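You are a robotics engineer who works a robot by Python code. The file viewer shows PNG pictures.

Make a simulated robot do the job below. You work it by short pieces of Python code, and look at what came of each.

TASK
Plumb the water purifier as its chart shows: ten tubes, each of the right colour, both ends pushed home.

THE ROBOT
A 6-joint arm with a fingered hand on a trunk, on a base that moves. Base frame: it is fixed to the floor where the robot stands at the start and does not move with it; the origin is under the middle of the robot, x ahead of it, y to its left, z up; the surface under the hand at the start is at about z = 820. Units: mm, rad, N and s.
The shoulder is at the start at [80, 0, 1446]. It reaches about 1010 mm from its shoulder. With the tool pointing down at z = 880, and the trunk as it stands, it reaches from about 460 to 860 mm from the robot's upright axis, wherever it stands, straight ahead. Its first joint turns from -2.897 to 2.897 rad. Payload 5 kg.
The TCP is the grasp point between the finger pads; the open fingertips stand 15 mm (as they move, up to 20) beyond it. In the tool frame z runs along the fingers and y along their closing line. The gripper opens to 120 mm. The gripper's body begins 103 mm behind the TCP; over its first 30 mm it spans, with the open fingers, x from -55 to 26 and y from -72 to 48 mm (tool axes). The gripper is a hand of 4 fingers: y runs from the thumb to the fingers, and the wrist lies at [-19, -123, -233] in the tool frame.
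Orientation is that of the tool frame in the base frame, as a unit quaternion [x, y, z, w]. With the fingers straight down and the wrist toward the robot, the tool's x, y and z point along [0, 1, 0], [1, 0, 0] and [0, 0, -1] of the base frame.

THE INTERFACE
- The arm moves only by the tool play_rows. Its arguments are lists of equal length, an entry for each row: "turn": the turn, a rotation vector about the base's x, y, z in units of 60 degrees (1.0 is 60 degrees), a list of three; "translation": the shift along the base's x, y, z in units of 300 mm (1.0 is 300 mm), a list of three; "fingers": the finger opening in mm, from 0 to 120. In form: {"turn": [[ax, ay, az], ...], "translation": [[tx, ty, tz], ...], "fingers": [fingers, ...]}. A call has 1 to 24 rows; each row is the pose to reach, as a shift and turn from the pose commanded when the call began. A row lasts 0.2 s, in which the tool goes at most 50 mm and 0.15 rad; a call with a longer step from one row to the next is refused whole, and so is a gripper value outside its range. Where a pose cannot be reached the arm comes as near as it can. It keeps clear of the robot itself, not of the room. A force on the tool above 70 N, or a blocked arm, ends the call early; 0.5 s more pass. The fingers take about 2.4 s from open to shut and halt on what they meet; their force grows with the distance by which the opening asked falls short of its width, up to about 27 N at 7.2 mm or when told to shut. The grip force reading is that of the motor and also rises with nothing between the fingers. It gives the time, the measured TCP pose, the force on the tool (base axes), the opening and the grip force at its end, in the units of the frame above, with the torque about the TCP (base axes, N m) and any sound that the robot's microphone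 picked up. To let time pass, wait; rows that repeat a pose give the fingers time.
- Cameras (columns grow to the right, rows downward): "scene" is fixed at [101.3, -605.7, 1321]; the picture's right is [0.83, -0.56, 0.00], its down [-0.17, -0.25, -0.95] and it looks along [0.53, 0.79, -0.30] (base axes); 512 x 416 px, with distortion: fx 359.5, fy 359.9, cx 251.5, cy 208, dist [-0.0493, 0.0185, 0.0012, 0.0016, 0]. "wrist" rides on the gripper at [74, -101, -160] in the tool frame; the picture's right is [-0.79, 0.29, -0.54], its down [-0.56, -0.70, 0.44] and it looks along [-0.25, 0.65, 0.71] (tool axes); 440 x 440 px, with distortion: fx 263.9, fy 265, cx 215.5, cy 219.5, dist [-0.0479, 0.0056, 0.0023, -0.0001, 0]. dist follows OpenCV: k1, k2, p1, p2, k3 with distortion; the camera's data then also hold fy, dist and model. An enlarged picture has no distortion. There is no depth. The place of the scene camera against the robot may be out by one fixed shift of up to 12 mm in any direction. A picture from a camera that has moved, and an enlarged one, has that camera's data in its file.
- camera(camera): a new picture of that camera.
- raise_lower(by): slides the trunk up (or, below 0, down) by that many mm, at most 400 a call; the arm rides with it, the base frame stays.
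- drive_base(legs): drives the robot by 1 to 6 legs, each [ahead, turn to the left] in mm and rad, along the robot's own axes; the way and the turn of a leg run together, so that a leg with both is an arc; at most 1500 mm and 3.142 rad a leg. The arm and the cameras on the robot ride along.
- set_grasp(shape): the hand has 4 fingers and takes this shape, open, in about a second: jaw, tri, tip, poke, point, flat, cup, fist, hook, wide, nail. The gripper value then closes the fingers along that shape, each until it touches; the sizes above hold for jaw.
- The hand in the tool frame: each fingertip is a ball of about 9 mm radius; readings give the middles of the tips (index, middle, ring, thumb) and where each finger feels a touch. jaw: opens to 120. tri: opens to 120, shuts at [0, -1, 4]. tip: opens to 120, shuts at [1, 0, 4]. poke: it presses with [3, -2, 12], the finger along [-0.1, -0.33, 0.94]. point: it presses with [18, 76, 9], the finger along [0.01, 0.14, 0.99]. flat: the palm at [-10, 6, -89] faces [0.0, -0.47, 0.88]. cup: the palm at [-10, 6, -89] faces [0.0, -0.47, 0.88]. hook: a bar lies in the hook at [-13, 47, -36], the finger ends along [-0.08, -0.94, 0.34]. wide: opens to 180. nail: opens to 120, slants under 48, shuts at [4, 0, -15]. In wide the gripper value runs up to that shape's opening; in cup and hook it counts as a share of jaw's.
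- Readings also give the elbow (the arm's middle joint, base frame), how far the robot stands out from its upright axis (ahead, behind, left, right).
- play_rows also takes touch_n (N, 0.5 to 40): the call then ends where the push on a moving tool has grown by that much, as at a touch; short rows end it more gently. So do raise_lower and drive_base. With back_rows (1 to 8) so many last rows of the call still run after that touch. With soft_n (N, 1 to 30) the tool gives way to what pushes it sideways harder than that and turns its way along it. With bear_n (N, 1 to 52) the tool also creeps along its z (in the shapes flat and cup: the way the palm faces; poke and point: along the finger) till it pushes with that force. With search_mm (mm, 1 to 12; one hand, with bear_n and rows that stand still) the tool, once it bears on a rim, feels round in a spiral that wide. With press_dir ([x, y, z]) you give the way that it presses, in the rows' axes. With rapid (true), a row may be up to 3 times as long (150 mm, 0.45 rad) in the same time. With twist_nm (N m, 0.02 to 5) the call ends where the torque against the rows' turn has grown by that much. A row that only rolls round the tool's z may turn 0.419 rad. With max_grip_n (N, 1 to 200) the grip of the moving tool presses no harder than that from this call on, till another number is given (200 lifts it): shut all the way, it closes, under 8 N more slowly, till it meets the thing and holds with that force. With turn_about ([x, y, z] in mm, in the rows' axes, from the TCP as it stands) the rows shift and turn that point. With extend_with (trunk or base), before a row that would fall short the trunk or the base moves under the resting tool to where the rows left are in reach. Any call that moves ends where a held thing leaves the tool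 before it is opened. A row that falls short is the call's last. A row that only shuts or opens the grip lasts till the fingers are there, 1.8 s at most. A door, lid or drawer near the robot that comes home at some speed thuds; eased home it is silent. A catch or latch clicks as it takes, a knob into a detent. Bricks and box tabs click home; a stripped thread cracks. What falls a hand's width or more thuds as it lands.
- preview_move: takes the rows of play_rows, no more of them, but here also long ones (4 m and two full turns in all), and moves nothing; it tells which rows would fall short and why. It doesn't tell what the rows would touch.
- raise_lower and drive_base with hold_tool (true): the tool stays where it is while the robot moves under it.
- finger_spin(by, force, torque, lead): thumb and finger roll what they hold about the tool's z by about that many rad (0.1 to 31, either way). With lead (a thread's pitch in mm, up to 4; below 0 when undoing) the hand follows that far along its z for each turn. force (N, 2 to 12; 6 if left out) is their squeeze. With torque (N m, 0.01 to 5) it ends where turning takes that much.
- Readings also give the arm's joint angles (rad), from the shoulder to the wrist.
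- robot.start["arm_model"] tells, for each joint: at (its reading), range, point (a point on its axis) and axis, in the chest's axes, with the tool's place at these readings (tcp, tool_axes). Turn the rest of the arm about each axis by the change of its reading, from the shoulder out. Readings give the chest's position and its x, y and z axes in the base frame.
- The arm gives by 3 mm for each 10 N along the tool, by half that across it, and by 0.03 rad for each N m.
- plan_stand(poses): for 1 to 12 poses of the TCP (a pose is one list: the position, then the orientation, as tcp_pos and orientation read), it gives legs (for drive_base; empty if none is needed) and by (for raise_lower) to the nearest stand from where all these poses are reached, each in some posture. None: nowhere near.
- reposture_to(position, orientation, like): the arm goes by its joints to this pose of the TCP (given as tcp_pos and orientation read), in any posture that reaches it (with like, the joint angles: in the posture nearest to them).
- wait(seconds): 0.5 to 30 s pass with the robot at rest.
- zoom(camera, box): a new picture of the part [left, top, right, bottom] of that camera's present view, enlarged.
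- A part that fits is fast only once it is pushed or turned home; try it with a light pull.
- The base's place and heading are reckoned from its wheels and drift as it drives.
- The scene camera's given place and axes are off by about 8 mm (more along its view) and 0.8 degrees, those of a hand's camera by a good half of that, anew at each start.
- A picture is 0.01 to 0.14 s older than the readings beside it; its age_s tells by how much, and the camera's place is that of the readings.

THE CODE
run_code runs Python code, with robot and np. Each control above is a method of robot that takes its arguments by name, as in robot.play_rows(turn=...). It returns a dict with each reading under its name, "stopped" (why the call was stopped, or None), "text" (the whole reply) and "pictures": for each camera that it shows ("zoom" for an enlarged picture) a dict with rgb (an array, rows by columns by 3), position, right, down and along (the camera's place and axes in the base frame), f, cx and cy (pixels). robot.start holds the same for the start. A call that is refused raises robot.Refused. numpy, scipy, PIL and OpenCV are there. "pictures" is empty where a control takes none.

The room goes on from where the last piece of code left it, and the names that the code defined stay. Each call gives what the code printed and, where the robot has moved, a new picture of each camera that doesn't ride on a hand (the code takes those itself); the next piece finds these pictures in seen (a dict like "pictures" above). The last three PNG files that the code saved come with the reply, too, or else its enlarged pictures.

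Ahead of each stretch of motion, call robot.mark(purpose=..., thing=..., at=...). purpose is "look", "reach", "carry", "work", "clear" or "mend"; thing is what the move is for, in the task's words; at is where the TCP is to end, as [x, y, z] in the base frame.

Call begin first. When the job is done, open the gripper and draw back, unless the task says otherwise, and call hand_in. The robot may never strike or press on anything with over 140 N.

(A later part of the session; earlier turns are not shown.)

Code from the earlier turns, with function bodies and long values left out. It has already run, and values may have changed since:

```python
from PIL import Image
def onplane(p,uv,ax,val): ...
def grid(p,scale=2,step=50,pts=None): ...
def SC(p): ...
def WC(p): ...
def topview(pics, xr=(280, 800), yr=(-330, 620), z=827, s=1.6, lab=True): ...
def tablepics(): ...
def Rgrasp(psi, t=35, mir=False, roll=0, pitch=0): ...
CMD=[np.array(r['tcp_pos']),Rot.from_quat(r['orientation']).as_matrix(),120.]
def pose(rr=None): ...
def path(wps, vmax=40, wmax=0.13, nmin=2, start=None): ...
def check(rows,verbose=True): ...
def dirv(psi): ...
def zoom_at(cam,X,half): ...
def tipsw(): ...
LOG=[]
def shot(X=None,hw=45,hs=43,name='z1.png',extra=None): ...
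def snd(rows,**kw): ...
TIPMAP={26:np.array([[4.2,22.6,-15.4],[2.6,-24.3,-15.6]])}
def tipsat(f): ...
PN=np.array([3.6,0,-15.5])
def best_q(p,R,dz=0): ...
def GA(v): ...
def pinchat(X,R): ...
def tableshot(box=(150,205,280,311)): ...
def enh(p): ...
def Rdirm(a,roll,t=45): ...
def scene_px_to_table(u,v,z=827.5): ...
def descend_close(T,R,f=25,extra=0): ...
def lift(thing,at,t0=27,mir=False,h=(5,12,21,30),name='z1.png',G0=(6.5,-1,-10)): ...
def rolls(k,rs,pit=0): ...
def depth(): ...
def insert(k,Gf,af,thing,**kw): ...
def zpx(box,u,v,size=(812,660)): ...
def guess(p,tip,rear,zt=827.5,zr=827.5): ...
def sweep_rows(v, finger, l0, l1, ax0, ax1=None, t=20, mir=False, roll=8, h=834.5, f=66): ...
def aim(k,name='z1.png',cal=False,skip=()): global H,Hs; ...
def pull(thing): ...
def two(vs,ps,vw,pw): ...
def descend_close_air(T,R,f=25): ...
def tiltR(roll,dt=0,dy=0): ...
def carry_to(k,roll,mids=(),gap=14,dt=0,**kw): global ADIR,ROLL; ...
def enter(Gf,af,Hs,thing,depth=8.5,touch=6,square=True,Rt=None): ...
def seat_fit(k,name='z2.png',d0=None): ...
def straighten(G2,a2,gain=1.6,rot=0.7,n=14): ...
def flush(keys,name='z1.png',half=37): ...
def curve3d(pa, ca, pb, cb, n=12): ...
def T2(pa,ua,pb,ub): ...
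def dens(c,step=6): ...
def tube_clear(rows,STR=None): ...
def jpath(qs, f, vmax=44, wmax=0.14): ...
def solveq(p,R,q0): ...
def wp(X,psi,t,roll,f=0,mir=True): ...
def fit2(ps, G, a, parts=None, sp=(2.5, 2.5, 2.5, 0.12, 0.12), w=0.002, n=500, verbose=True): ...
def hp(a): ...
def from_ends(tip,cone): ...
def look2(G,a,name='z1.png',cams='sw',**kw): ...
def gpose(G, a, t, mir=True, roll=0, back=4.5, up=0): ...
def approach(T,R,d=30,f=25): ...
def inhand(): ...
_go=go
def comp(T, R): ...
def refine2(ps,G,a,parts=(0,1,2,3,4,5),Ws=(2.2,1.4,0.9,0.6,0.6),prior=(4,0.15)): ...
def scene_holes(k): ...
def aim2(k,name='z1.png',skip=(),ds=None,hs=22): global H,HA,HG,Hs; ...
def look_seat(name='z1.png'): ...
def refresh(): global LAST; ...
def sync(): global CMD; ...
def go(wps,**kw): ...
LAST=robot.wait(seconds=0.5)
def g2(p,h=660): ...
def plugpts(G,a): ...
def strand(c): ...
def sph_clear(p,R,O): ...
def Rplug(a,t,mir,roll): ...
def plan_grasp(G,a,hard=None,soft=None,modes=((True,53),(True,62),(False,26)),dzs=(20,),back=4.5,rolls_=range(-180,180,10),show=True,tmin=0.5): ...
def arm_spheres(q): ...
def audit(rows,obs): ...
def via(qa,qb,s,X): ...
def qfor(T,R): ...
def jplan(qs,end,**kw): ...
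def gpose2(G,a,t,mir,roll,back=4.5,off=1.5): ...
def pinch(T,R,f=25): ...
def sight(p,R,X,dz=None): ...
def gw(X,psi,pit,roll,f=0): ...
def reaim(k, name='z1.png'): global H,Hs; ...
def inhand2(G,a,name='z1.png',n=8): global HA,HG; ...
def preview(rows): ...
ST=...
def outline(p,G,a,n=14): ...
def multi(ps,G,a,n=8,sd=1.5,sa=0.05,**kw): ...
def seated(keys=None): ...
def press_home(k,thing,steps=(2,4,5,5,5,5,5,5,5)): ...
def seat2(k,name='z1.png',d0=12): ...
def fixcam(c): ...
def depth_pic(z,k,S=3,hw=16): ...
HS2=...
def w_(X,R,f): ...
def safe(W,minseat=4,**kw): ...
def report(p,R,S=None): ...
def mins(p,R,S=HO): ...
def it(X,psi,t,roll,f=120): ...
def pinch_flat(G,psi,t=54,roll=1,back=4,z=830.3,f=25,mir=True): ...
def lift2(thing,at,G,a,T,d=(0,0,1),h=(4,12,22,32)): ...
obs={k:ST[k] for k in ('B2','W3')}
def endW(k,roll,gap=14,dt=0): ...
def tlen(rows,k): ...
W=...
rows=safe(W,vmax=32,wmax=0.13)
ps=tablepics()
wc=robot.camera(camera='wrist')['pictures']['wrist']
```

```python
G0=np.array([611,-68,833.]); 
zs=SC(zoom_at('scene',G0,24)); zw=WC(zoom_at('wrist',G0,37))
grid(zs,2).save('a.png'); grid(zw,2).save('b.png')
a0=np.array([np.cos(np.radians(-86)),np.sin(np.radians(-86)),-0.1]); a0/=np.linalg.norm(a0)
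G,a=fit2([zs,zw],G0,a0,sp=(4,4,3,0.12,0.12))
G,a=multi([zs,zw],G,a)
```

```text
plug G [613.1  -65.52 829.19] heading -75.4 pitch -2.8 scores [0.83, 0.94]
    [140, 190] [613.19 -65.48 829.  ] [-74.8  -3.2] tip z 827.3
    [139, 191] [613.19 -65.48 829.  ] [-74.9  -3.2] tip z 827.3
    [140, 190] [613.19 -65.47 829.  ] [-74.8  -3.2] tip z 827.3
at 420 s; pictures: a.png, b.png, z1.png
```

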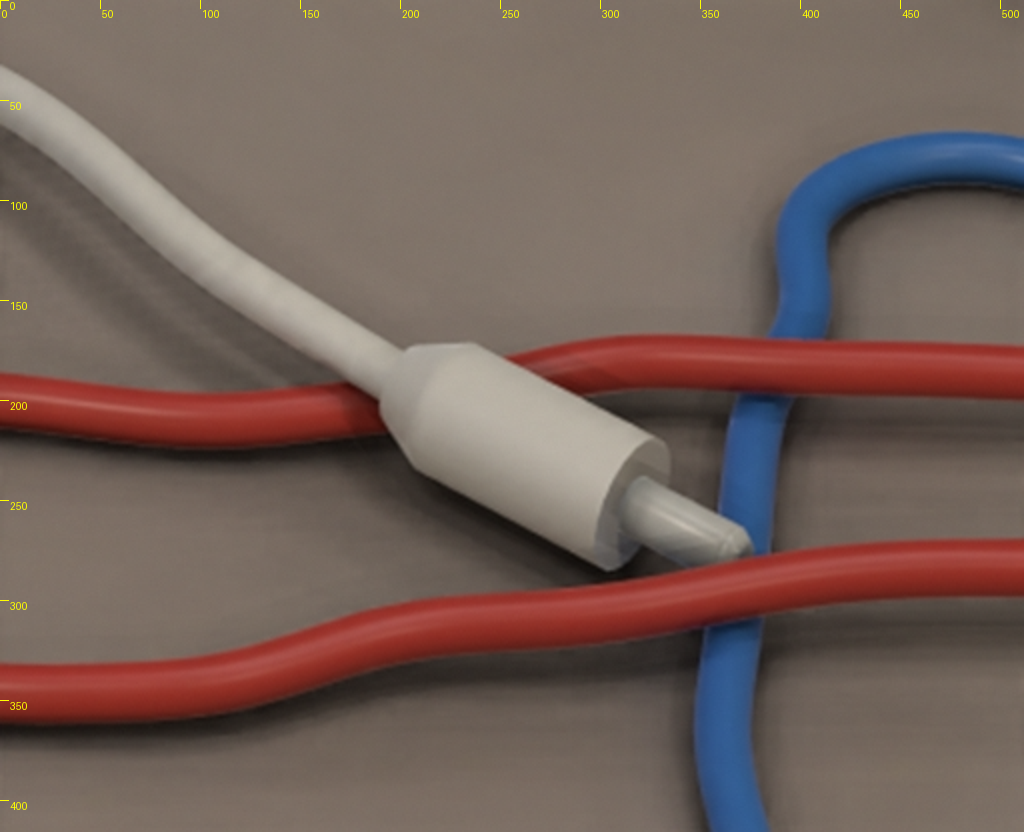

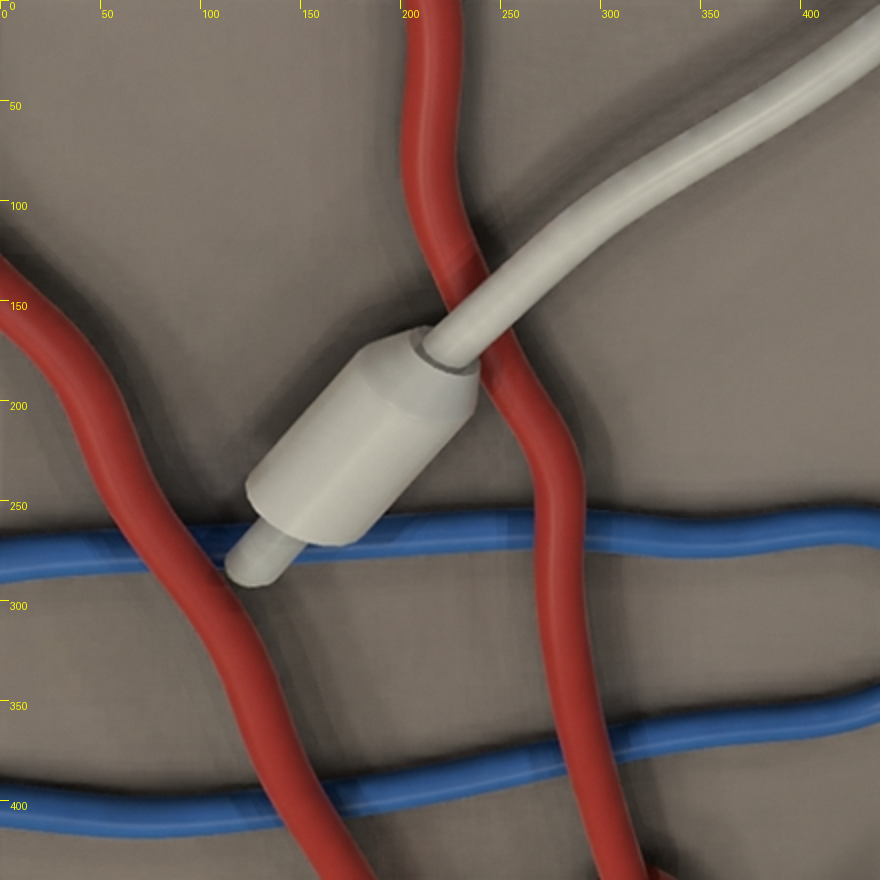

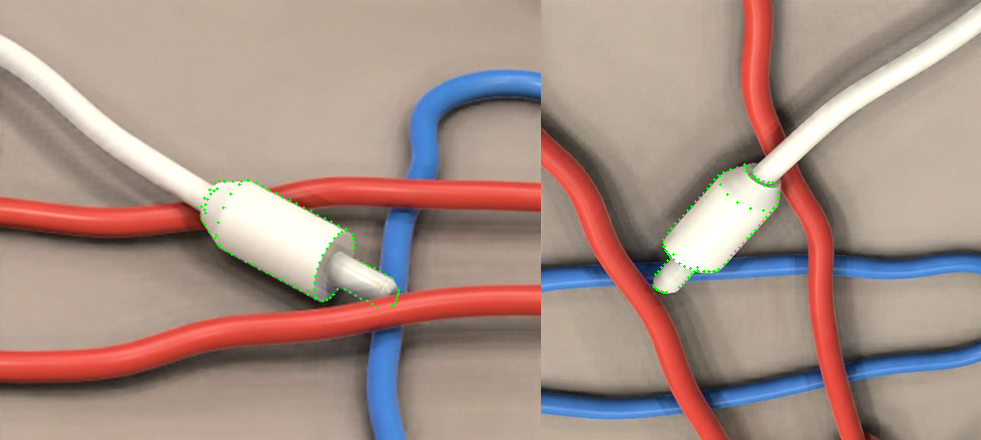

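```python
G5,a5=G.copy(),a.copy()
ra=curve3d(zw,[(217,0),(214,80),(222,120),(245,165),(268,210),(280,240),(280,300),(287,370),(308,438)],zs,[(0,200),(100,211),(180,205),(260,190),(320,180),(400,184),(510,189)],n=14)
print(ra.round(1))
rb=curve3d(zw,[(0,145),(45,195),(70,260),(115,320),(135,380),(170,438)],zs,[(0,346),(100,343),(200,316),(300,306),(400,288),(510,283)],n=10); print(rb.round(1))
bl=np.array([onplane(zw,u,2,823) for u in [(0,280),(100,273),(200,269),(280,266),(350,270),(435,265)]]); print(bl.round(1))
e=np.cross([0,0,1],a5); e/=np.linalg.norm(e)
for n,c in (('ra',ra),('rb',rb),('bl',bl)): print(n,np.c_[(c[:,:3]-G5)@a5,(c[:,:3]-G5)@e,c[:,2]].round(1).tolist())
print({k:np.array(v).round(1).tolist() for k,v in TIPMAP.items()},PN); print(HS2.round(0))
```

```text
[[577.1 -19.2 820.4   1.6]
 [581.6 -25.6 822.1   0. ]
 [588.9 -33.1 822.3   0.1]
 [597.  -40.1 822.9   0.1]
 [605.9 -45.5 823.6   0.1]
 [615.6 -49.8 824.1   0. ]
 [625.2 -54.2 825.4   0.1]
 [635.6 -59.4 826.5   0.1]
 [644.3 -67.4 827.3   0.1]
 [653.3 -76.2 828.    0. ]
 [663.4 -85.2 828.3   0.1]
 [668.4 -90.6 831.6   2.8]
 [669.8 -93.1 836.8   7.6]
 [671.8 -95.  841.8  12.6]]
[[ 572.5  -77.5  824.6    0.1]
 [ 581.6  -79.7  825.4    0.1]
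 [ 591.1  -84.2  825.7    0. ]
 [ 600.6  -90.7  826.9    0.1]
 [ 610.1  -96.   828.3    0.1]
 [ 621.1 -100.1  828.6    0. ]
 [ 632.2 -106.4  828.8    0.1]
 [ 642.6 -114.1  829.8    0.3]
 [ 645.5 -115.7  834.     5.4]
 [ 649.2 -116.4  837.7   10.6]]
[[ 602.3 -110.8  823. ]
 [ 616.9  -96.5  823. ]
 [ 633.2  -82.   823. ]
 [ 647.2  -69.7  823. ]
 [ 662.1  -60.   823. ]
 [ 678.3  -44.9  823. ]]
ra [[-53.6, -22.7, 820.4], [-46.3, -20.1, 822.1], [-37.2, -15.0, 822.3], [-28.4, -9.0, 822.9], [-20.9, -1.8, 823.6], [-14.2, 6.4, 824.1], [-7.5, 14.5, 825.4], [0.1, 23.2, 826.5], [10.1, 29.6, 827.3], [20.9, 35.9, 828.0], [32.1, 43.3, 828.3], [38.5, 46.7, 831.6], [41.0, 47.4, 836.8], [43.0, 48.8, 841.8]]
rb [[1.2, -42.5, 824.6], [5.6, -34.2, 825.4], [12.4, -26.2, 825.7], [21.1, -18.8, 826.9], [28.7, -10.9, 828.3], [35.5, -1.4, 828.6], [44.5, 7.7, 828.8], [54.5, 15.6, 829.8], [56.5, 18.1, 834.0], [58.0, 21.4, 837.7]]
bl [[41.1, -22.4, 823.0], [31.2, -4.6, 823.0], [21.5, 15.0, 823.0], [13.3, 31.7, 823.0], [7.8, 48.6, 823.0], [-2.5, 68.3, 823.0]]
{26: [[4.2, 22.6, -15.4], [2.6, -24.3, -15.6]], 42: [[2.9, 30.0, -16.0], [2.3, -31.2, -15.5]], 54: [[2.1, 35.8, -9.6], [1.2, -37.1, -11.3]], 66: [[-0.2, 41.4, 0.5], [0.3, -42.4, -0.7]], 48: [[2.6, 33.0, -15.5], [2.0, -34.2, -15.3]], 72: [[0.0, 44.3, 4.5], [0.3, -45.4, 3.0]], 0: [[4.5, 10.0, -15.0], [3.0, -11.0, -15.5]], 120: [[0.0, 69.0, 3.5], [0.0, -70.0, 2.1]]} [  3.6   0.  -15.5]
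[[   4.   22.  -15.   10.]
 [   3.  -23.  -17.   10.]
 [   5.   38.  -26.   11.]
 [   7.   58.  -50.   12.]
 [   8.   42.  -95.   18.]
 [   3.  -43.  -20.   12.]
 [   3.  -50.  -55.   14.]
 [   5.  -55.  -90.   20.]
 [ -13.    2.  -33.   10.]
 [ -13.   36.  -33.   10.]
 [ -35.    0.  -41.   10.]
 [ -36.   35.  -38.   11.]
 [ -40.   35.  -95.   18.]
 [ -38.  -15. -120.   22.]
 [   5.  -20. -120.   22.]
 [ -19.  -65. -160.   42.]
 [ -19.  -95. -195.   48.]
 [ -19. -123. -233.   58.]
 [  80. -116. -176.   12.]
 [  20. -120. -212.   14.]
 [  50. -118. -195.   12.]
 [ -38.   35.  -57.   11.]
 [ -39.   35.  -76.   12.]
 [ -36.   18.  -36.   11.]
 [ -13.   35.  -55.   11.]
 [ -14.   35.  -76.   12.]
 [   7.   52.  -72.   12.]
 [ -16.   38.  -98.   18.]
 [ -39.   10. -108.   20.]
 [ -16.   12. -112.   20.]
 [   7.   12. -110.   20.]]
at 420 s; pictures: none, as the robot has not moved
```

```python
last=None
for rr,_,_ in LOG:
    if rr.get('shape')=='nail' and rr['grasp_force']>3 and 'touch' in rr:
        key=(round(rr['finger_gap']*2),round(rr['grasp_force']/4))
        if key!=last: print(rr['time'],np.round(rr['tcp_pos']),'gap',rr['finger_gap'],'F',rr['grasp_force'],rr['fingertips'][0],rr['fingertips'][3],rr['touch'] if not isinstance(rr['touch'],str) else rr['touch'][:80])
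        last=key
```

```text
[734. 340. 897.] gap 6.8 F 26.9 [5.5, 10.8, -13.8] [-1.5, -14.9, -17.9] [[4.0, 5.4, -11.2], None, None, [-0.5, -8.4, -13.1]]
62.3 [731. 339. 898.] gap 5.9 F 20.1 [5.0, 10.6, -14.3] [0.2, -14.6, -16.8] [[3.5, 4.8, -11.4], None, None, [1.5, -9.1, -12.8]]
63.2 [730. 339. 897.] gap 5.8 F 26.8 [5.0, 10.6, -14.3] [0.2, -14.6, -16.8] [[4.4, 4.5, -11.2], None, None, [1.9, -9.2, -12.4]]
64.3 [734. 340. 898.] gap 6.3 F 27.0 [5.0, 10.6, -14.3] [-0.4, -16.0, -17.8] [[3.6, 5.5, -11.4], None, None, [0.4, -8.9, -13.2]]
71.1 [730. 342. 895.] gap 6.9 F 26.8 [5.3, 10.1, -14.9] [2.5, -16.6, -16.9] [[5.8, 5.5, -15.4], None, None, [1.8, -9.9, -15.6]]
75.5 [721. 342. 896.] gap 10.2 F 27.0 [5.8, 12.4, -15.9] [2.7, -17.7, -16.7] [[4.7, 4.2, -14.2], None, None, [5.5, -9.8, -13.3]]
77.2 [727. 342. 897.] gap 6.2 F 26.6 [4.9, 10.4, -15.3] [0.4, -14.9, -16.9] [[5.3, 5.3, -14.0], None, None, [2.5, -9.4, -14.0]]
78.6 [730. 342. 897.] gap 7.1 F 26.9 [5.1, 10.8, -15.1] [-1.7, -13.3, -17.8] [[5.1, 4.6, -13.4], None, None, [0.0, -9.5, -16.1]]
79.7 [727. 341. 898.] gap 5.4 F 27.3 [4.7, 10.1, -14.5] [0.4, -15.2, -17.0] [[5.0, 5.1, -13.4], None, None, [2.6, -8.8, -13.5]]
86.7 [674. 456. 815.] gap 10.3 F 4.4 [5.1, 12.1, -13.5] [2.9, -18.4, -17.3] [[4.3, 6.1, -13.1], None, None, [-0.7, -12.8, -10.0]]
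88.0 [672. 455. 840.] gap 5.8 F 12.2 [5.6, 10.4, -14.2] [2.9, -17.1, -16.9] [[4.9, 4.1, -12.7], None, None, [4.3, -10.2, -13.9]]
95.7 [725. 499. 907.] gap 2.2 F 27.1 [5.2, 10.1, -13.1] [1.3, -15.9, -15.4] [[2.3, 3.9, -8.7], None, None, [5.0, -10.4, -8.8]]
98.7 [734. 497. 907.] gap 1.0 F 26.4 [5.2, 9.7, -11.7] [0.4, -15.6, -15.8] [[1.9, 5.2, -9.4], None, None, [4.6, -8.6, -8.9]]
110.0 [646. 426. 818.] gap 8.1 F 5.1 [5.9, 10.6, -14.7] [3.7, -17.2, -17.0] [[4.8, 4.0, -13.2], None, None, [4.3, -10.9, -14.1]]
111.7 [645. 426. 858.] gap 6.3 F 8.8 [5.0, 10.9, -13.8] [2.8, -17.6, -17.6] [[4.0, 5.3, -12.6], None, None, [3.2, -10.1, -14.0]]
118.5 [ 716.  497. 1109.] gap 5.1 F 11.9 [4.5, 10.2, -14.0] [1.9, -15.9, -16.5] [[1.8, 4.8, -9.1], None, None, [3.5, -9.9, -9.0]]
127.4 [ 725.  497. 1104.] gap 3.1 F 22.2 [4.7, 10.9, -14.0] [2.8, -14.6, -16.4] [[1.4, 5.0, -7.8], None, None, [1.5, -8.7, -9.0]]
129.0 [ 731.  497. 1104.] gap 3.1 F 26.9 [4.7, 10.9, -14.0] [-0.1, -13.8, -16.7] [[0.3, 5.1, -7.6], None, None, [-1.0, -7.7, -10.1]]
131.4 [ 735.  497. 1106.] gap 2.0 F 26.7 [4.7, 10.9, -14.0] [2.1, -15.2, -16.6] [[0.3, 5.0, -7.5], None, None, [0.3, -7.3, -8.4]]
132.2 [ 735.  496. 1106.] gap 1.5 F 27.0 [5.2, 9.7, -13.3] [2.8, -14.7, -15.9] [[0.3, 4.0, -8.3], None, None, [2.0, -9.0, -8.1]]
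165.0 [628. 217. 814.] gap 10.4 F 4.6 [5.3, 12.6, -14.7] [4.0, -16.9, -16.6] [[3.8, 5.5, -14.8], None, None, [1.0, -11.4, -13.0]]
166.3 [629. 216. 843.] gap 7.6 F 11.4 [5.5, 12.5, -15.2] [2.9, -15.6, -16.9] [[3.8, 4.7, -14.2], None, None, [2.6, -8.8, -15.3]]
171.3 [728. 268. 905.] gap 5.4 F 27.1 [5.5, 10.1, -14.2] [1.1, -15.0, -16.3] [[2.9, 4.7, -11.1], None, None, [3.2, -9.4, -10.8]]
173.0 [734. 267. 906.] gap 5.1 F 27.2 [6.2, 10.5, -13.8] [0.0, -14.5, -16.9] [[3.4, 4.8, -9.7], None, None, [3.0, -8.2, -10.0]]
173.8 [734. 268. 906.] gap 4.5 F 27.0 [5.3, 9.7, -14.3] [2.1, -14.8, -15.7] [[2.7, 5.4, -9.5], None, None, [2.2, -9.4, -9.4]]
175.7 [735. 268. 906.] gap 4.2 F 27.1 [5.3, 9.7, -14.3] [2.3, -15.5, -17.6] [[3.0, 5.4, -9.4], None, None, [2.3, -8.9, -9.3]]
190.3 [512. 383. 814.] gap 8.6 F 5.0 [5.9, 11.5, -16.0] [2.8, -16.7, -16.7] [[5.1, 6.0, -15.4], None, None, [0.6, -8.0, -11.6]]
191.9 [511. 382. 841.] gap 5.4 F 25.8 [4.9, 10.1, -15.8] [3.1, -15.2, -16.5] [[5.0, 6.1, -14.5], None, None, [3.3, -8.1, -16.1]]
200.2 [ 728.  117. 1104.] gap 4.5 F 26.8 [5.0, 10.2, -14.8] [2.9, -15.0, -17.0] [[4.9, 5.9, -14.9], None, None, [3.0, -8.5, -16.1]]
211.6 [536.  90. 819.] gap 8.7 F 5.9 [4.3, 12.7, -14.0] [3.3, -18.4, -17.1] [[4.0, 5.3, -13.6], None, None, [2.6, -10.8, -16.9]]
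212.9 [536.  91. 851.] gap 7.2 F 27.5 [6.3, 11.6, -15.3] [1.2, -15.6, -16.9] [[4.8, 4.5, -14.8], None, None, [3.4, -8.8, -16.2]]
239.7 [ 736.  197. 1012.] gap 6.3 F 27.2 [6.2, 11.0, -13.3] [0.5, -15.3, -18.5] [[3.8, 5.9, -15.0], None, None, [2.2, -7.9, -17.8]]
272.3 [572. -64. 823.] gap 9.1 F 5.0 [5.8, 7.5, -14.9] [0.9, -19.5, -17.0] [[5.1, 2.1, -12.7], None, None, [1.1, -11.5, -17.9]]
273.5 [571. -68. 848.] gap 2.4 F 12.3 [12.6, 5.2, -14.9] [0.0, -18.4, -18.4] [[9.2, 0.8, -15.9], None, None, [3.1, -9.9, -17.7]]
279.7 [569. -82. 856.] gap 6.8 F 27.0 [6.7, 12.6, -14.1] [1.9, -16.3, -16.6] [[1.0, 6.7, -8.3], None, None, [-0.3, -8.6, -9.9]]
286.1 [ 743.  -51. 1104.] gap 6.2 F 27.0 [6.7, 12.6, -14.1] [4.1, -16.7, -15.6] [[2.3, 4.7, -9.0], None, None, [1.3, -9.6, -9.3]]
288.0 [ 748.  -51. 1104.] gap 6.7 F 26.6 [6.7, 12.6, -14.1] [4.1, -16.7, -15.6] [[1.4, 5.0, -9.4], None, None, [0.4, -9.4, -9.3]]
290.6 [ 752.  -51. 1105.] gap 7.9 F 26.9 [6.7, 12.6, -14.1] [3.5, -16.1, -16.6] [[1.2, 5.5, -9.5], None, [-44.3, 20.9, -34.7], [0.8, -9.8, -9.1]]
291.4 [ 751.  -51. 1105.] gap 5.7 F 27.1 [4.9, 12.3, -14.6] [2.9, -16.5, -15.6] [[1.3, 4.6, -8.7], None, None, [-0.2, -9.4, -8.3]]
303.5 [562.  82. 837.] gap 8.3 F 4.6 [4.9, 12.0, -14.3] [2.8, -18.0, -16.9] [[5.2, 5.6, -13.9], None, None, [5.2, -10.2, -15.7]]
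305.2 [542.  71. 852.] gap 5.4 F 26.6 [4.9, 12.0, -14.3] [2.6, -16.1, -16.3] [[1.9, 5.0, -9.7], None, None, [1.6, -9.3, -8.6]]
322.1 [737.  30. 908.] gap 4.6 F 27.2 [6.1, 10.6, -13.8] [3.4, -15.1, -16.7] [[5.0, 5.2, -8.5], None, None, [3.0, -10.3, -8.0]]
323.8 [742.  30. 909.] gap 5.5 F 26.7 [6.1, 10.6, -13.8] [3.4, -15.1, -16.7] [[4.5, 4.6, -8.0], None, None, [4.0, -10.0, -7.8]]
326.2 [747.  28. 910.] gap 5.8 F 27.3 [6.1, 10.6, -13.8] [3.4, -15.1, -16.7] [[5.4, 5.9, -8.1], None, None, [5.8, -10.1, -8.4]]
326.9 [745.  30. 910.] gap 4.2 F 26.7 [6.1, 10.6, -13.8] [3.4, -15.1, -16.7] [[4.2, 4.4, -8.3], None, None, [5.0, -9.1, -9.1]]
337.5 [621. -38. 831.] gap 9.4 F 4.7 [4.2, 11.7, -13.8] [3.4, -17.6, -17.4] [[2.6, 5.3, -13.1], None, None, [4.5, -9.7, -15.4]]
339.0 [604. -53. 857.] gap 7.6 F 27.1 [6.3, 11.8, -14.0] [2.2, -16.2, -16.9] [[1.8, 5.9, -10.2], None, None, [0.7, -9.4, -12.8]]
349.9 [ 363. -381.  998.] gap 6.4 F 26.8 [5.5, 10.7, -14.8] [6.0, -17.6, -14.6] [[2.6, 3.9, -9.7], None, None, [5.0, -10.3, -10.9]]
353.9 [ 321. -460.  979.] gap 5.8 F 26.4 [5.1, 10.9, -13.5] [1.3, -17.3, -15.0] [[1.3, 4.8, -8.5], None, None, [2.2, -10.6, -12.3]]
375.8 [741.  28. 904.] gap 10.5 F 5.2 [5.3, 14.7, -14.4] [3.1, -16.6, -17.1] [[3.1, 6.2, -12.9], None, None, [4.0, -7.7, -15.7]]
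376.7 [741.  29. 904.] gap 7.0 F 27.3 [4.7, 12.1, -14.5] [3.5, -14.2, -16.7] [[0.5, 6.1, -9.3], None, None, [0.7, -7.8, -12.3]]
378.7 [750.  29. 905.] gap 8.6 F 26.8 [6.0, 12.9, -14.0] [3.5, -14.2, -16.7] [[2.2, 7.4, -9.0], None, None, [0.8, -7.5, -10.9]]
381.1 [747.  29. 905.] gap 9.4 F 27.1 [6.0, 12.9, -14.0] [4.4, -16.5, -17.6] [[2.8, 6.5, -9.2], None, None, [1.0, -7.9, -10.8]]
382.2 [747.  29. 906.] gap 6.6 F 27.0 [5.1, 13.3, -13.8] [3.4, -15.3, -16.8] [[1.2, 6.1, -9.6], None, None, [1.1, -7.9, -12.4]]
388.9 [747.  29. 904.] gap 9.7 F 4.9 [4.9, 13.2, -14.0] [2.8, -17.1, -17.9] [[3.0, 6.1, -11.5], None, None, [3.3, -9.0, -17.0]]
389.9 [747.  29. 904.] gap 8.0 F 26.9 [4.9, 13.2, -14.0] [1.8, -15.8, -17.5] [[1.0, 6.4, -9.5], None, None, [-0.5, -7.9, -12.3]]
391.3 [747.  29. 904.] gap 7.2 F 26.7 [4.9, 13.2, -14.0] [1.8, -15.8, -17.5] [[0.4, 6.4, -9.3], None, None, [0.0, -8.3, -12.5]]
392.0 [746.  30. 905.] gap 6.1 F 27.0 [4.9, 12.3, -12.7] [1.8, -15.8, -17.5] [[0.9, 5.6, -8.4], None, None, [1.5, -7.1, -12.0]]
392.9 [747.  30. 905.] gap 7.7 F 27.2 [5.0, 13.5, -13.7] [3.7, -16.6, -17.0] [[0.1, 6.2, -8.2], None, None, [-0.7, -9.3, -10.9]]
413.6 [599. -32. 849.] gap 7.7 F 11.7 [5.2, 10.7, -13.3] [3.4, -17.3, -17.4] [[3.4, 4.9, -12.1], None, None, [2.7, -9.0, -10.2]]
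415.0 [598. -32. 849.] gap 7.5 F 8.1 [5.2, 10.7, -13.3] [3.4, -17.3, -17.4] [[5.2, 5.1, -13.1], None, None, [3.7, -8.4, -12.8]]
415.8 [598. -32. 849.] gap 7.3 F 12.5 [4.8, 11.6, -13.6] [2.6, -15.6, -16.7] [[3.7, 5.3, -12.0], None, None, [3.9, -8.6, -12.6]]
at 420 s; pictures: none, as the robot has not moved
```

```python
sc=SC(robot.camera(camera='scene')['pictures']['scene']); wcc=WC(wc)
cs=[(225+u/5.8,255+v/5.8) for u,v in [(462,98),(350,110),(230,143),(120,165),(62,195),(55,222),(90,250),(180,285),(280,350),(378,415)]]
cw=[(139,261),(137,230),(135,190),(136,150),(137,133),(128,143),(105,167),(70,197),(40,223)]
c=curve3d(sc,cs,wcc,cw,n=12); print(c.round(0))
RA=strand(np.vstack([ra[1:11,:3]])); RB=strand(rb[:8,:3]); BL=strand(bl)
def tipsfit(I,Th,t,pit=0):
    # mirrored pose with index and thumb tip middles at I and Th
    I=np.array(I,float); Th=np.array(Th,float); d=I-Th; L=np.linalg.norm(d); psi=np.degrees(np.arctan2(d[1],d[0]))-90; roll=np.degrees(np.arcsin(d[2]/L))
    R=Rgrasp(psi,t,True,roll,pit); f=float(np.interp(L,[21,46.9,61.2],[0,26,42])); tp=tipsat(f)
    return ((I+Th)/2-R@tp.mean(0),R,f),psi,roll
ah=dirv(-75)
def pc(al,la,z): return np.r_[(G5+al*ah+la*e)[:2],z]
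for I,Th in [(pc(8,17.5,831.5),pc(-6,-22,830.8)),(pc(2,19,831.3),pc(-5,-22,830.6)),(pc(-4,20,831),pc(-4,-22,830.5))]:
    w,psi,roll=tipsfit(I,Th,54,-2); p,R,f=w; S=HS2[2:]; C=p+S[:,:3]@R.T
    print(np.round([psi,roll,f],1),'tips',(p+tipsat(f)@R.T).round(1).tolist(),'table',(C[:,2]-S[:,3]-820).round(0)[:10],best_q(p,R,20))
    for n,O in (('ra',RA),('rb',RB),('bl',BL)):
        d=np.linalg.norm(C[:,None]-O[None,:,:3],axis=2)-O[None,:,3]-S[:,3:4]; dt=np.linalg.norm((p+tipsat(f)@R.T)[:,None]-O[None,:,:3],axis=2).min(1)-12
        print('   ',n,round(d.min(),1),2+d.min(1).argmin(),dt.round(1))
```

```text
[[722.  29. 910.   0.]
 [694.  46. 907.   0.]
 [667.  65. 901.   0.]
 [641.  84. 889.   0.]
 [614. 104. 881.   0.]
 [560.  83. 897.   0.]
 [580. 148. 835.   0.]
 [592. 111. 829.   0.]
 [595.  60. 839.   0.]
 [599.  20. 838.   0.]
 [604. -17. 836.   0.]
 [737.  93. 702.   0.]]
[-94.4   1.   21. ] tips [[632.2, -68.3, 830.8], [590.4, -65.8, 831.5]] table [ 6. 19. 39.  2. 21. 35. 25. 26. 47. 46.] ([-0.23, 0.15, 1.28, -1.08, -1.1, 0.36], 0.91)
    ra -0.5 2 [-1.9 14.6]
    rb 4.5 5 [21.9  5.4]
    bl 1.3 2 [ 1.4 29.4]
[-84.5   1.   20.7] tips [[632.0, -62.1, 830.6], [590.7, -66.8, 831.3]] table [ 6. 18. 39.  1. 21. 35. 25. 25. 47. 46.] ([-0.2, 0.07, 1.37, -1.04, -0.93, 0.22], 1.07)
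    ra 3.7 2 [-5.8 15.2]
    rb 0.6 5 [27.5  4.6]
    bl 6.0 2 [ 5.3 28.5]
[-74.8   0.7  21.1] tips [[631.4, -56.0, 830.3], [591.0, -67.7, 831.2]] table [ 5. 18. 39.  1. 21. 35. 25. 25. 47. 45.] ([-0.16, 0.01, 1.45, -0.94, -0.76, 0.05], 1.11)
    ra 8.0 2 [-7.6 15.8]
    rb -2.9 5 [32.9  3.7]
    bl 12.9 2 [10.  27.5]
at 420 s; pictures: none, as the robot has not moved
```

```python
ST['W5']=strand(np.array([(722,28,909),(667,65,901),(614,104,881),(575,125,862),(585,105,845),(595,60,839),(604,-17,836),(609,-52,830)]))
for k in ('W5f','W5b','R2'): ST.pop(k,None)
w1,_,_=tipsfit(pc(8,17.7,831.3),pc(-6,-22,830.8),54,-2)
W=[wp((503,66,1020),-48,53,-28,12),wp((510,15,935),-74,53,-10,21),wp((580,-45,875),-90,54,0,21),(w1[0]+[0,0,24],w1[1],21)]
obs={k:ST[k] for k in ('B2','W3','W5')}; obs['seat']=seated()
rows=safe(W,vmax=38,wmax=0.14); audit(rows,obs)
robot.mark(purpose='mend',thing='white tube from PUMP OUT: pick up the plug that slipped',at=w1[0].tolist())
rr=go(W,vmax=38,wmax=0.14)
zs=SC(zoom_at('scene',G5,24)); zw=WC(zoom_at('wrist',G5,45))
G,a=multi([zs,zw],G5,a5,n=4); print(tipsw(),w1[0]+[0,0,24]+tipsat(21)@w1[1].T)
```

```text
rows 15 ik True joint margin 0.23 max dq 0.17 q [-0.23  0.15  1.34 -1.05 -1.13  0.29] clear table/board/wall [ 26.  70. 384.]
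seated plugs 40.3 board 70.1
audit (mm,row,part) {'B2': (0, 9, 12), 'W3': (22, 6, 12), 'W5': (22, 14, 1), 'seat': (40, 14, 4)} forearm low 960
rows 15 ik True joint margin 0.23 max dq 0.17 q [-0.23  0.15  1.34 -1.05 -1.13  0.29] clear table/board/wall [ 26.  70. 384.]
t 423.3 {'stopped': None, 'tcp_pos': [609.9, -80.7, 847.4], 'wrist_force': [-0.5, 0.6, 0.0], 'ft_torque': [0.01, 0.0, 0.02], 'finger_gap': 19.8, 'grasp_force': 0.0} tips [3.9, 19.7, -13.7] [3.1, -20.2, -15.3]
   joints allow a turn about the tool's z of: [1.047, -2.094]
settled by [1.36 0.18 1.19]
    [49, 126] [613.22 -65.98 830.13] [-74.9  -2.9] tip z 828.6
    [99, 63] [613.29 -66.31 829.08] [-78.  -1.] tip z 828.5
    [42, 113] [613.4  -64.64 829.58] [-78.1   0.7] tip z 829.9
[[631.87 -68.98 854.32]
 [592.15 -64.96 855.24]] [[632.32 -68.19 854.59]
 [590.44 -65.81 855.5 ]]
at 423 s; pictures: scene, z1.png
```

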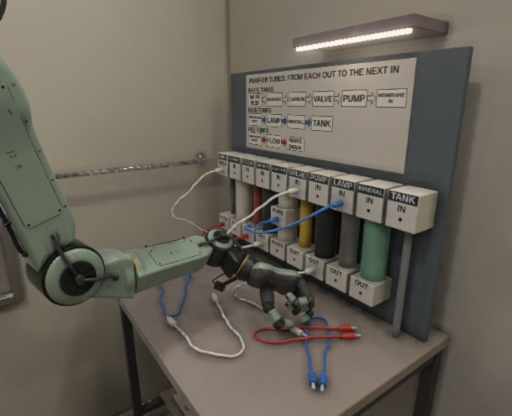

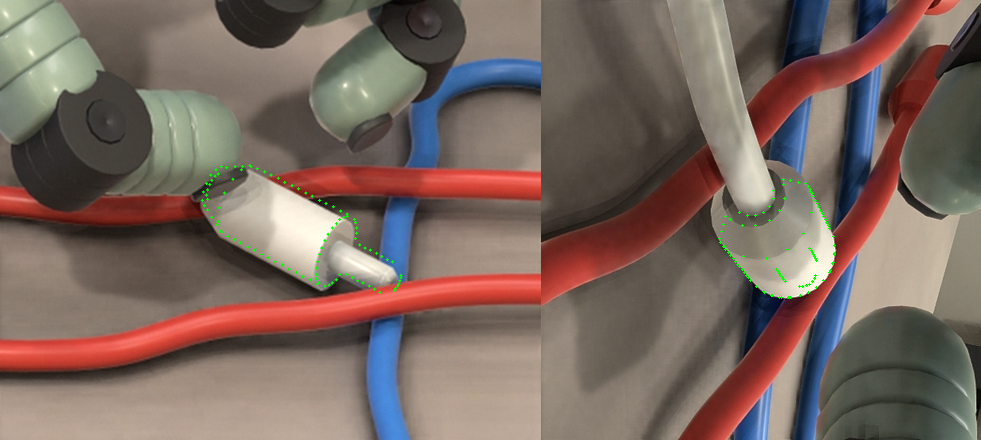

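```python
w2,_,_=tipsfit(pc(2,19,831.2),pc(-5,-22,830.6),54,-2); w3,_,_=tipsfit(pc(-3.5,20.3,830.8),pc(-4.5,-22,830.5),54,-2)
Wc=[(*comp(w[0],w[1]),21) for w in ((w1[0]+[0,0,4],w1[1]),w1,w2,w3)]
rr=_go(Wc,vmax=9,wmax=0.07,touch_n=7); refresh(); print(tipsw(),LAST['touch'])
zw,zs=shot(G5,45,24)
```

```text
rows 10 ik True joint margin 0.88 max dq 0.06 q [-0.16  0.02  1.43 -0.95 -0.78  0.06] clear table/board/wall [  1.  71. 533.]
t 425.2 {'stopped': "stopped in row 5: the force on the tool changed by as much as was asked; the commanded pose now lies on the row's line, as far along as the tool got", 'tcp_pos': [611.2, -82.8, 828.9], 'wrist_force': [-1.0, 0.1, 2.8], 'ft_torque': [0.07, -0.07, -0.02], 'finger_gap': 21.0, 'grasp_force': 0.1} tips [4.4, 19.7, -14.7] [3.3, -20.7, -16.0]
   joints allow a turn about the tool's z of: [0.873, -2.094] | stopped in row 5: the force on the tool changed by as much as was asked; the commanded pose now lies on the row's line, as far along as the tool got
Traceback (most recent call last):
  File "code227", line 3, in <module>
    rr=_go(Wc,vmax=9,wmax=0.07,touch_n=7); refresh(); print(tipsw(),LAST['touch'])
  File "code13", line 59, in go
    if rr['stopped']: raise RuntimeError('stopped: '+str(rr['stopped']))
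                      ^^^^^^^^^^^^^^^^^^^^^^^^^^^^^^^^^^^^^^^^^^^^^^^^^^
RuntimeError: stopped: stopped in row 5: the force on the tool changed by as much as was asked; the commanded pose now lies on the row's line, as far along as the tool got
at 425 s; pictures: scene
```

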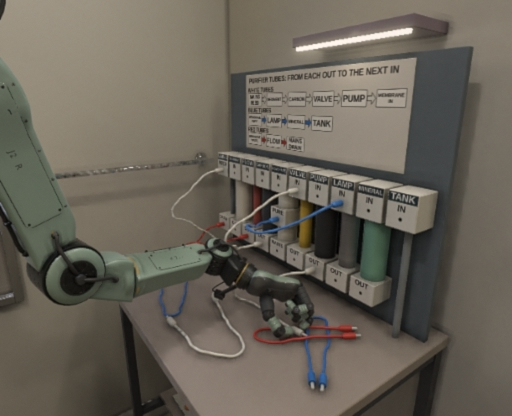

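```python
refresh(); print(tipsw(),LAST['touch'],CMD[0],pose()[0],w1[0])
zs=SC(zoom_at('scene',G5,24)); zw=WC(zoom_at('wrist',G5,60))
grid(zs,2).save('a.png'); Image.fromarray(enh(zw)).resize((880,880),Image.BICUBIC).save('b.png')
```

```text
Traceback (most recent call last):
  File "code228", line 1, in <module>
    refresh(); print(tipsw(),LAST['touch'],CMD[0],pose()[0],w1[0])
                             ~~~~^^^^^^^^^
KeyError: 'touch'
at 425 s; pictures: none, as the robot has not moved
```

```python
print(LAST['text']); print(tipsw(),CMD[0],pose()[0],w1[0])
zs=SC(zoom_at('scene',G5,24)); zw=WC(zoom_at('wrist',G5,60))
grid(zs,2).save('a.png'); Image.fromarray(enh(zw)).resize((880,880),Image.BICUBIC).save('b.png')
```

```text
time: 425.2
tcp_pos: [611.2, -82.8, 828.9]
orientation: [0.66, 0.608, -0.315, 0.309]
wrist_force: [-1.0, 0.1, 2.8]
ft_torque: [0.07, -0.07, -0.02]
finger_gap: 21.0
grasp_force: 0.1
shape: nail
fingertips: [[4.4, 19.7, -14.7], [-13.0, -5.3, -54.1], [-32.0, -7.6, -64.5], [3.3, -20.7, -16.0]]
joint angles: [-0.234, 0.145, 0.0, 1.283, -1.089, -1.091, 0.358]
elbow: [171.3, 21.8, 1072.1]
joints allow a turn about the tool's z of: [0.873, -2.094]
trunk travel left (down, up): [-747.0, 93.0]
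robot x, y, heading: [-0.5, 0.0, -0.003]
stands out: [684.0, 296.0, 338.0, 338.0]
chest position: [-0.4, 0.2, 1467.6]
chest axes: [[1.0, 0.0, 0.0006], [0.0, 1.0, 0.0], [-0.0006, 0.0, 1.0]]
stopped in row 5: the force on the tool changed by as much as was asked; the commanded pose now lies on the row's line, as far along as the tool got
[[630.06 -68.75 835.28]
 [589.76 -65.59 835.96]] [611.2 -82.8 828.9] [609.56 -81.69 829.3 ] [611.16 -81.34 824.28]
at 425 s; pictures: a.png, b.png
```

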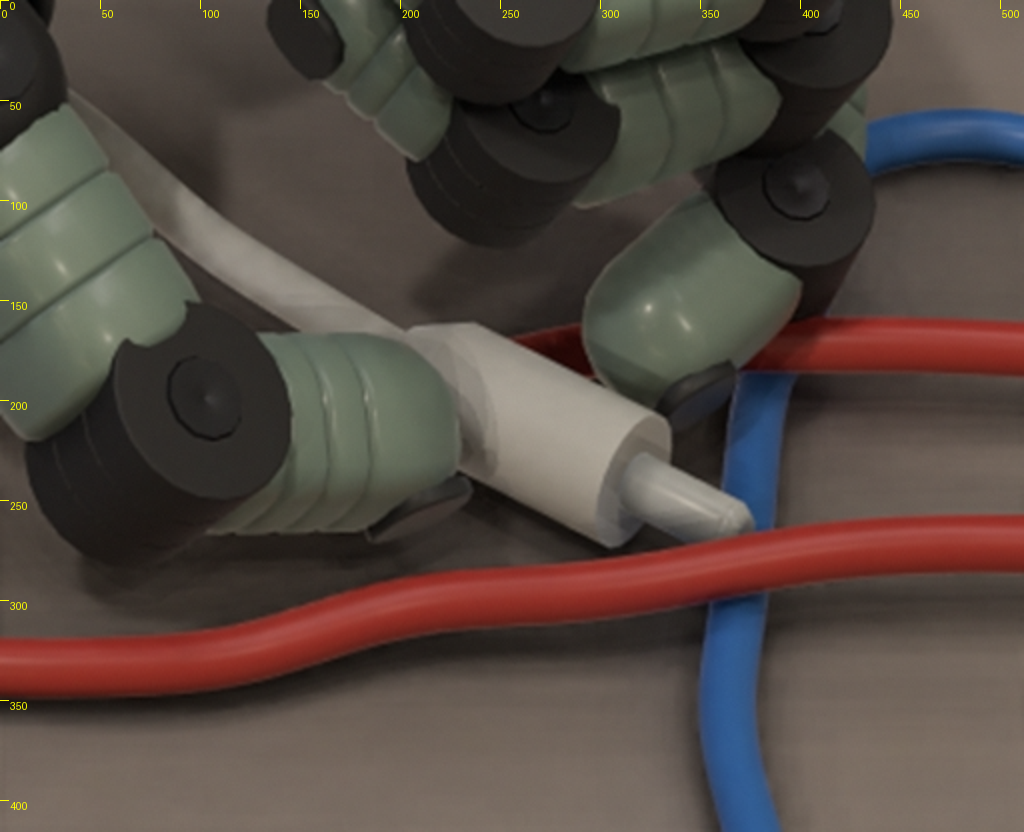

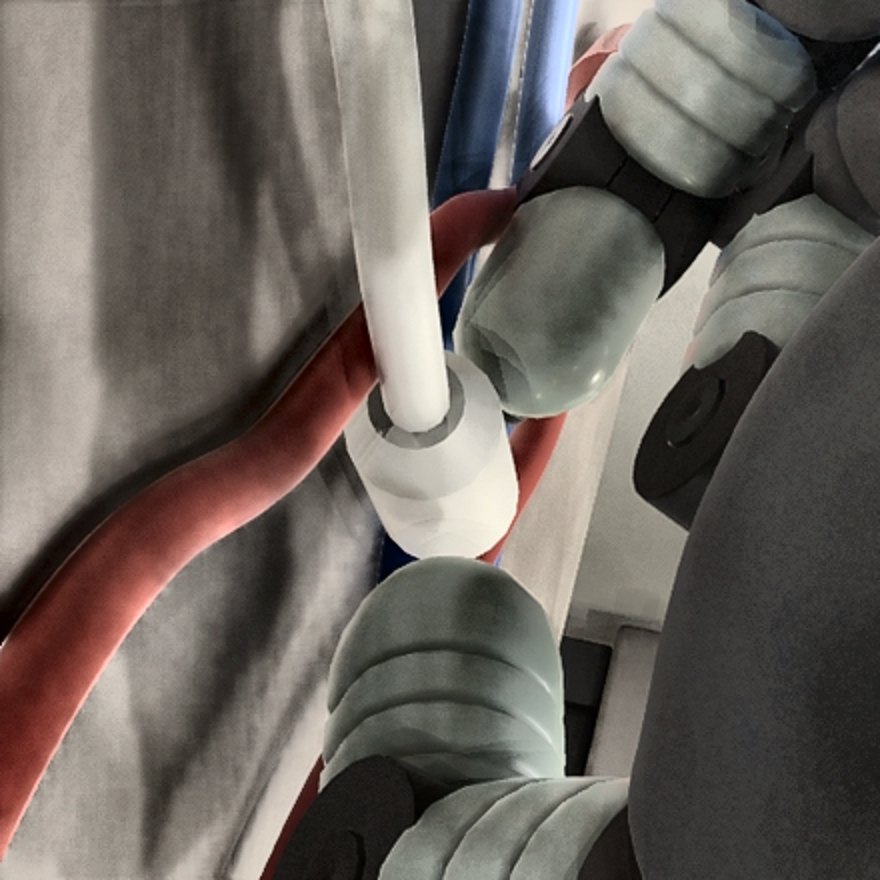

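```python
sync()
w2,_,_=tipsfit(pc(2,18.5,834.5),pc(-5.5,-22.5,833.5),54,-2); w3,_,_=tipsfit(pc(-4,20,833),pc(-4.5,-22,831.3),54,-2); w4,ps_,rl_=tipsfit(pc(-4,20.5,832),pc(-4.5,-21.5,830.4),54,-2)
rows=path([(w[0],w[1],21) for w in (w2,w3,w4)],vmax=6,wmax=0.07); check(rows)
rr=snd(rows,touch_n=8); refresh(); print(tipsw(),LAST.get('touch'))
zs=SC(zoom_at('scene',G5,24)); zw=WC(zoom_at('wrist',G5,60))
grid(zs,2).save('a.png'); Image.fromarray(enh(zw)).resize((880,880),Image.BICUBIC).save('b.png')
```

```text
rows 7 ik True joint margin 0.94 max dq 0.07 q [-0.16  0.01  1.43 -0.99 -0.75  0.11] clear table/board/wall [  1.  77. 535.]
t 426.9 {'stopped': None, 'tcp_pos': [619.0, -76.2, 826.2], 'wrist_force': [0.0, -5.2, 7.7], 'ft_torque': [0.15, -0.21, -0.17], 'finger_gap': 21.7, 'grasp_force': 0.0} tips [4.4, 19.7, -14.7] [3.3, -20.7, -16.0]
   joints allow a turn about the tool's z of: [1.222, -2.443]
[[634.54 -58.21 833.23]
 [595.24 -67.76 833.07]] None
at 427 s; pictures: scene, a.png, b.png
```

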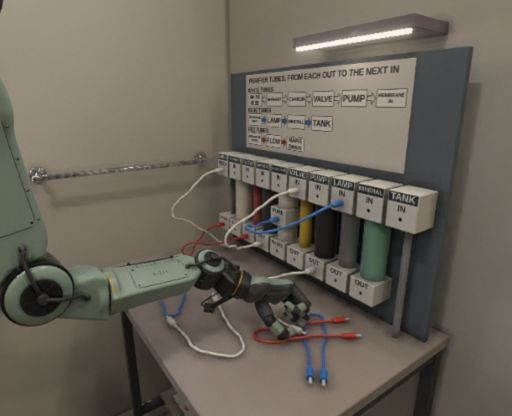

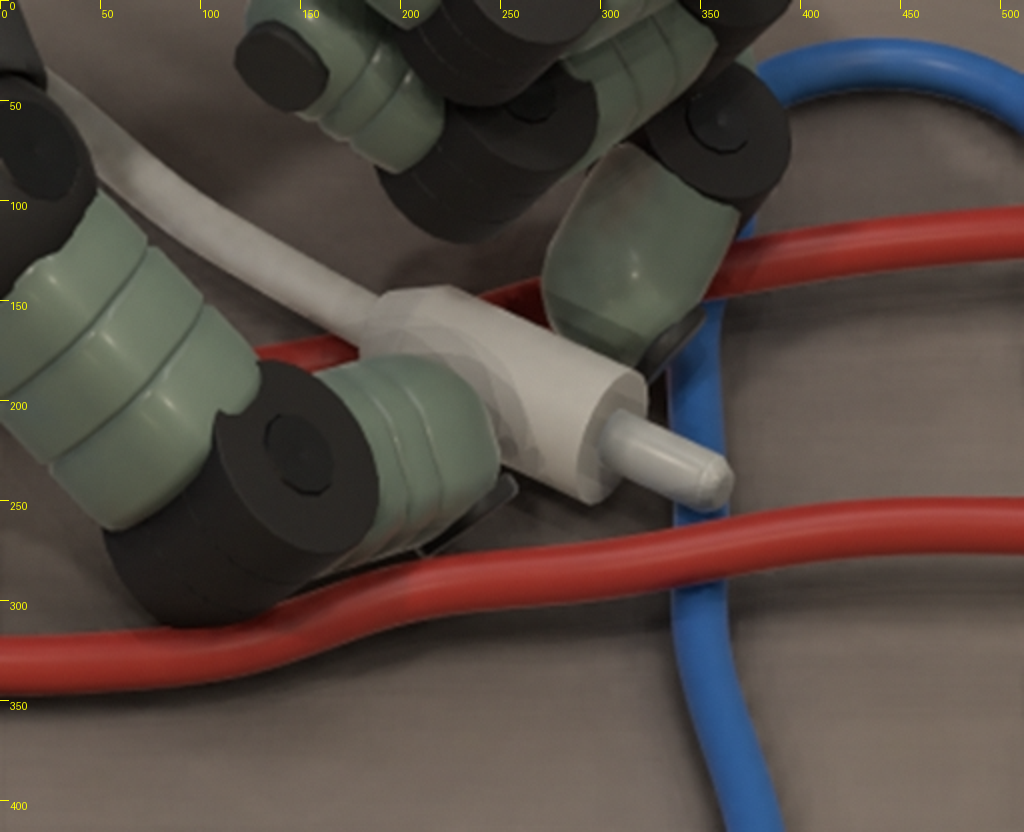

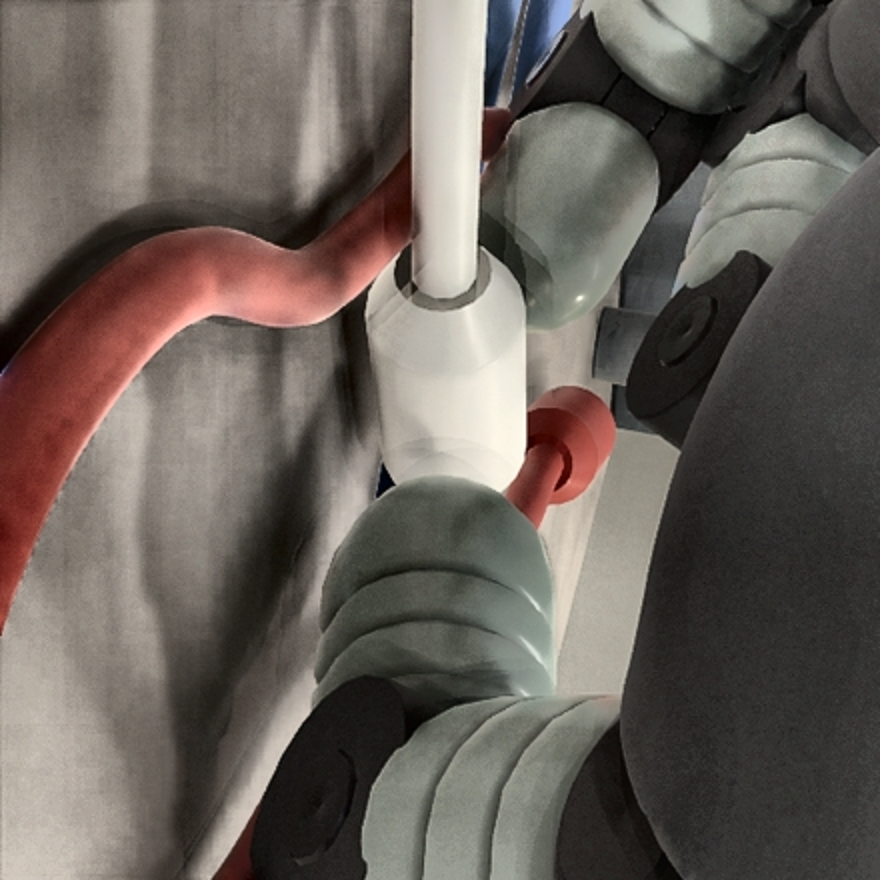

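```python
G,a=fit2([zs,zw],G5+[0,4,1],a5,sp=(4,3,2,0.08,0.08))
G,a=multi([zs,zw],G,a,n=6); p_,R_=pose(); e2=np.cross([0,0,1],a); e2/=np.linalg.norm(e2)
for X in tipsw(): print(np.round([(X-G)@a,(X-G)@e2,(X-G)@np.cross(a,e2)],1))
print(R_.T@(G-p_),R_.T@a)
```

```text
plug G [616.31 -57.82 828.74] heading -72.0 pitch -2.0 scores [0.76, 0.71]
    [123, 113] [616.31 -58.32 828.67] [-73.8  -1.3] tip z 828.0
    [123, 113] [616.31 -58.32 828.67] [-73.8  -1.3] tip z 828.0
    [122, 113] [616.31 -58.31 828.67] [-73.8  -1.3] tip z 828.0
[ 4.9 17.5  4.7]
[  3.1 -22.9   4.5]
[ 10.04   1.82 -15.83] [-0.59  0.04  0.8 ]
at 427 s; pictures: z1.png
```

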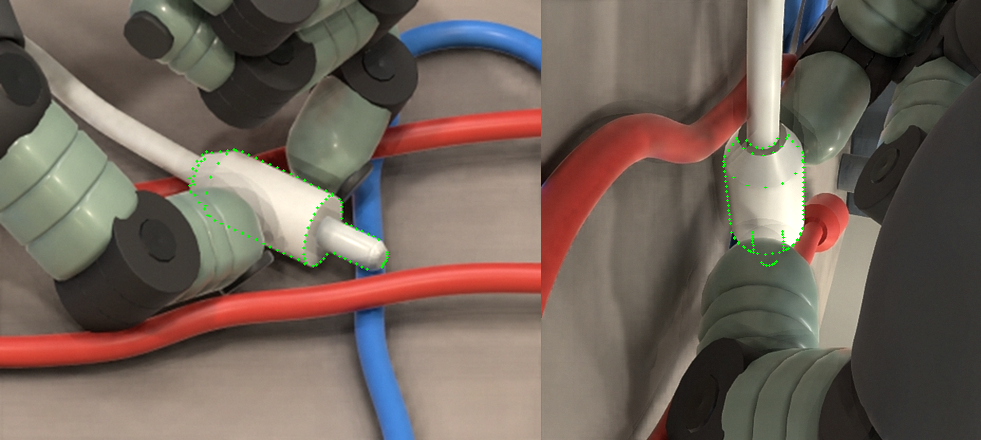

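```python
G6,a6=G.copy(),a.copy()
topview(tablepics(),xr=(480,780),yr=(-240,160),s=3.2).save('a.png')
wc=robot.camera(camera='wrist')['pictures']['wrist']; grid(wc,2).save('b.png')
for (x,y,psi) in [(600,-5,-100),(605,0,-100),(610,0,-105),(615,-5,-110),(610,-5,-95),(600,5,-90)]:
    R=Rgrasp(psi,54,True,1); T=pinchat(np.r_[np.array([x,y])-4*dirv(psi)[:2],830.3],R)
    print((x,y,psi),[(k,np.round(sph_clear(T,R,o))) for k,o in obs.items()],(T+HS2[[0,1,2,5],:3]@R.T)[:,:2].round(0).tolist())
```

```text
(600, -5, -100) [('B2', array([48., 15.])), ('W3', array([ 6., 17.])), ('W5', array([-4., 30.])), ('seat', array([47., 27.]))] [[623.0, -5.0], [578.0, 4.0], [640.0, 2.0], [559.0, 10.0]]
(605, 0, -100) [('B2', array([47., 15.])), ('W3', array([ 2., 17.])), ('W5', array([-10.,  30.])), ('seat', array([44., 27.]))] [[628.0, -0.0], [583.0, 9.0], [645.0, 7.0], [564.0, 15.0]]
(610, 0, -105) [('B2', array([42., 15.])), ('W3', array([-17.,  17.])), ('W5', array([-12.,  14.])), ('seat', array([34., 27.]))] [[633.0, -2.0], [589.0, 11.0], [650.0, 3.0], [570.0, 18.0]]
(615, -5, -110) [('B2', array([34., 16.])), ('W3', array([-36.,  17.])), ('W5', array([-17.,  14.])), ('seat', array([23., 27.]))] [[637.0, -9.0], [595.0, 8.0], [655.0, -5.0], [577.0, 17.0]]
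(610, -5, -95) [('B2', array([46., 15.])), ('W3', array([11., 17.])), ('W5', array([-7., 30.])), ('seat', array([42., 12.]))] [[633.0, -3.0], [588.0, 2.0], [649.0, 5.0], [568.0, 6.0]]
(600, 5, -90) [('B2', array([56., 15.])), ('W3', array([31., 16.])), ('W5', array([-7., 30.])), ('seat', array([58., 12.]))] [[623.0, 9.0], [577.0, 10.0], [638.0, 18.0], [557.0, 12.0]]
at 427 s; pictures: a.png, b.png
```

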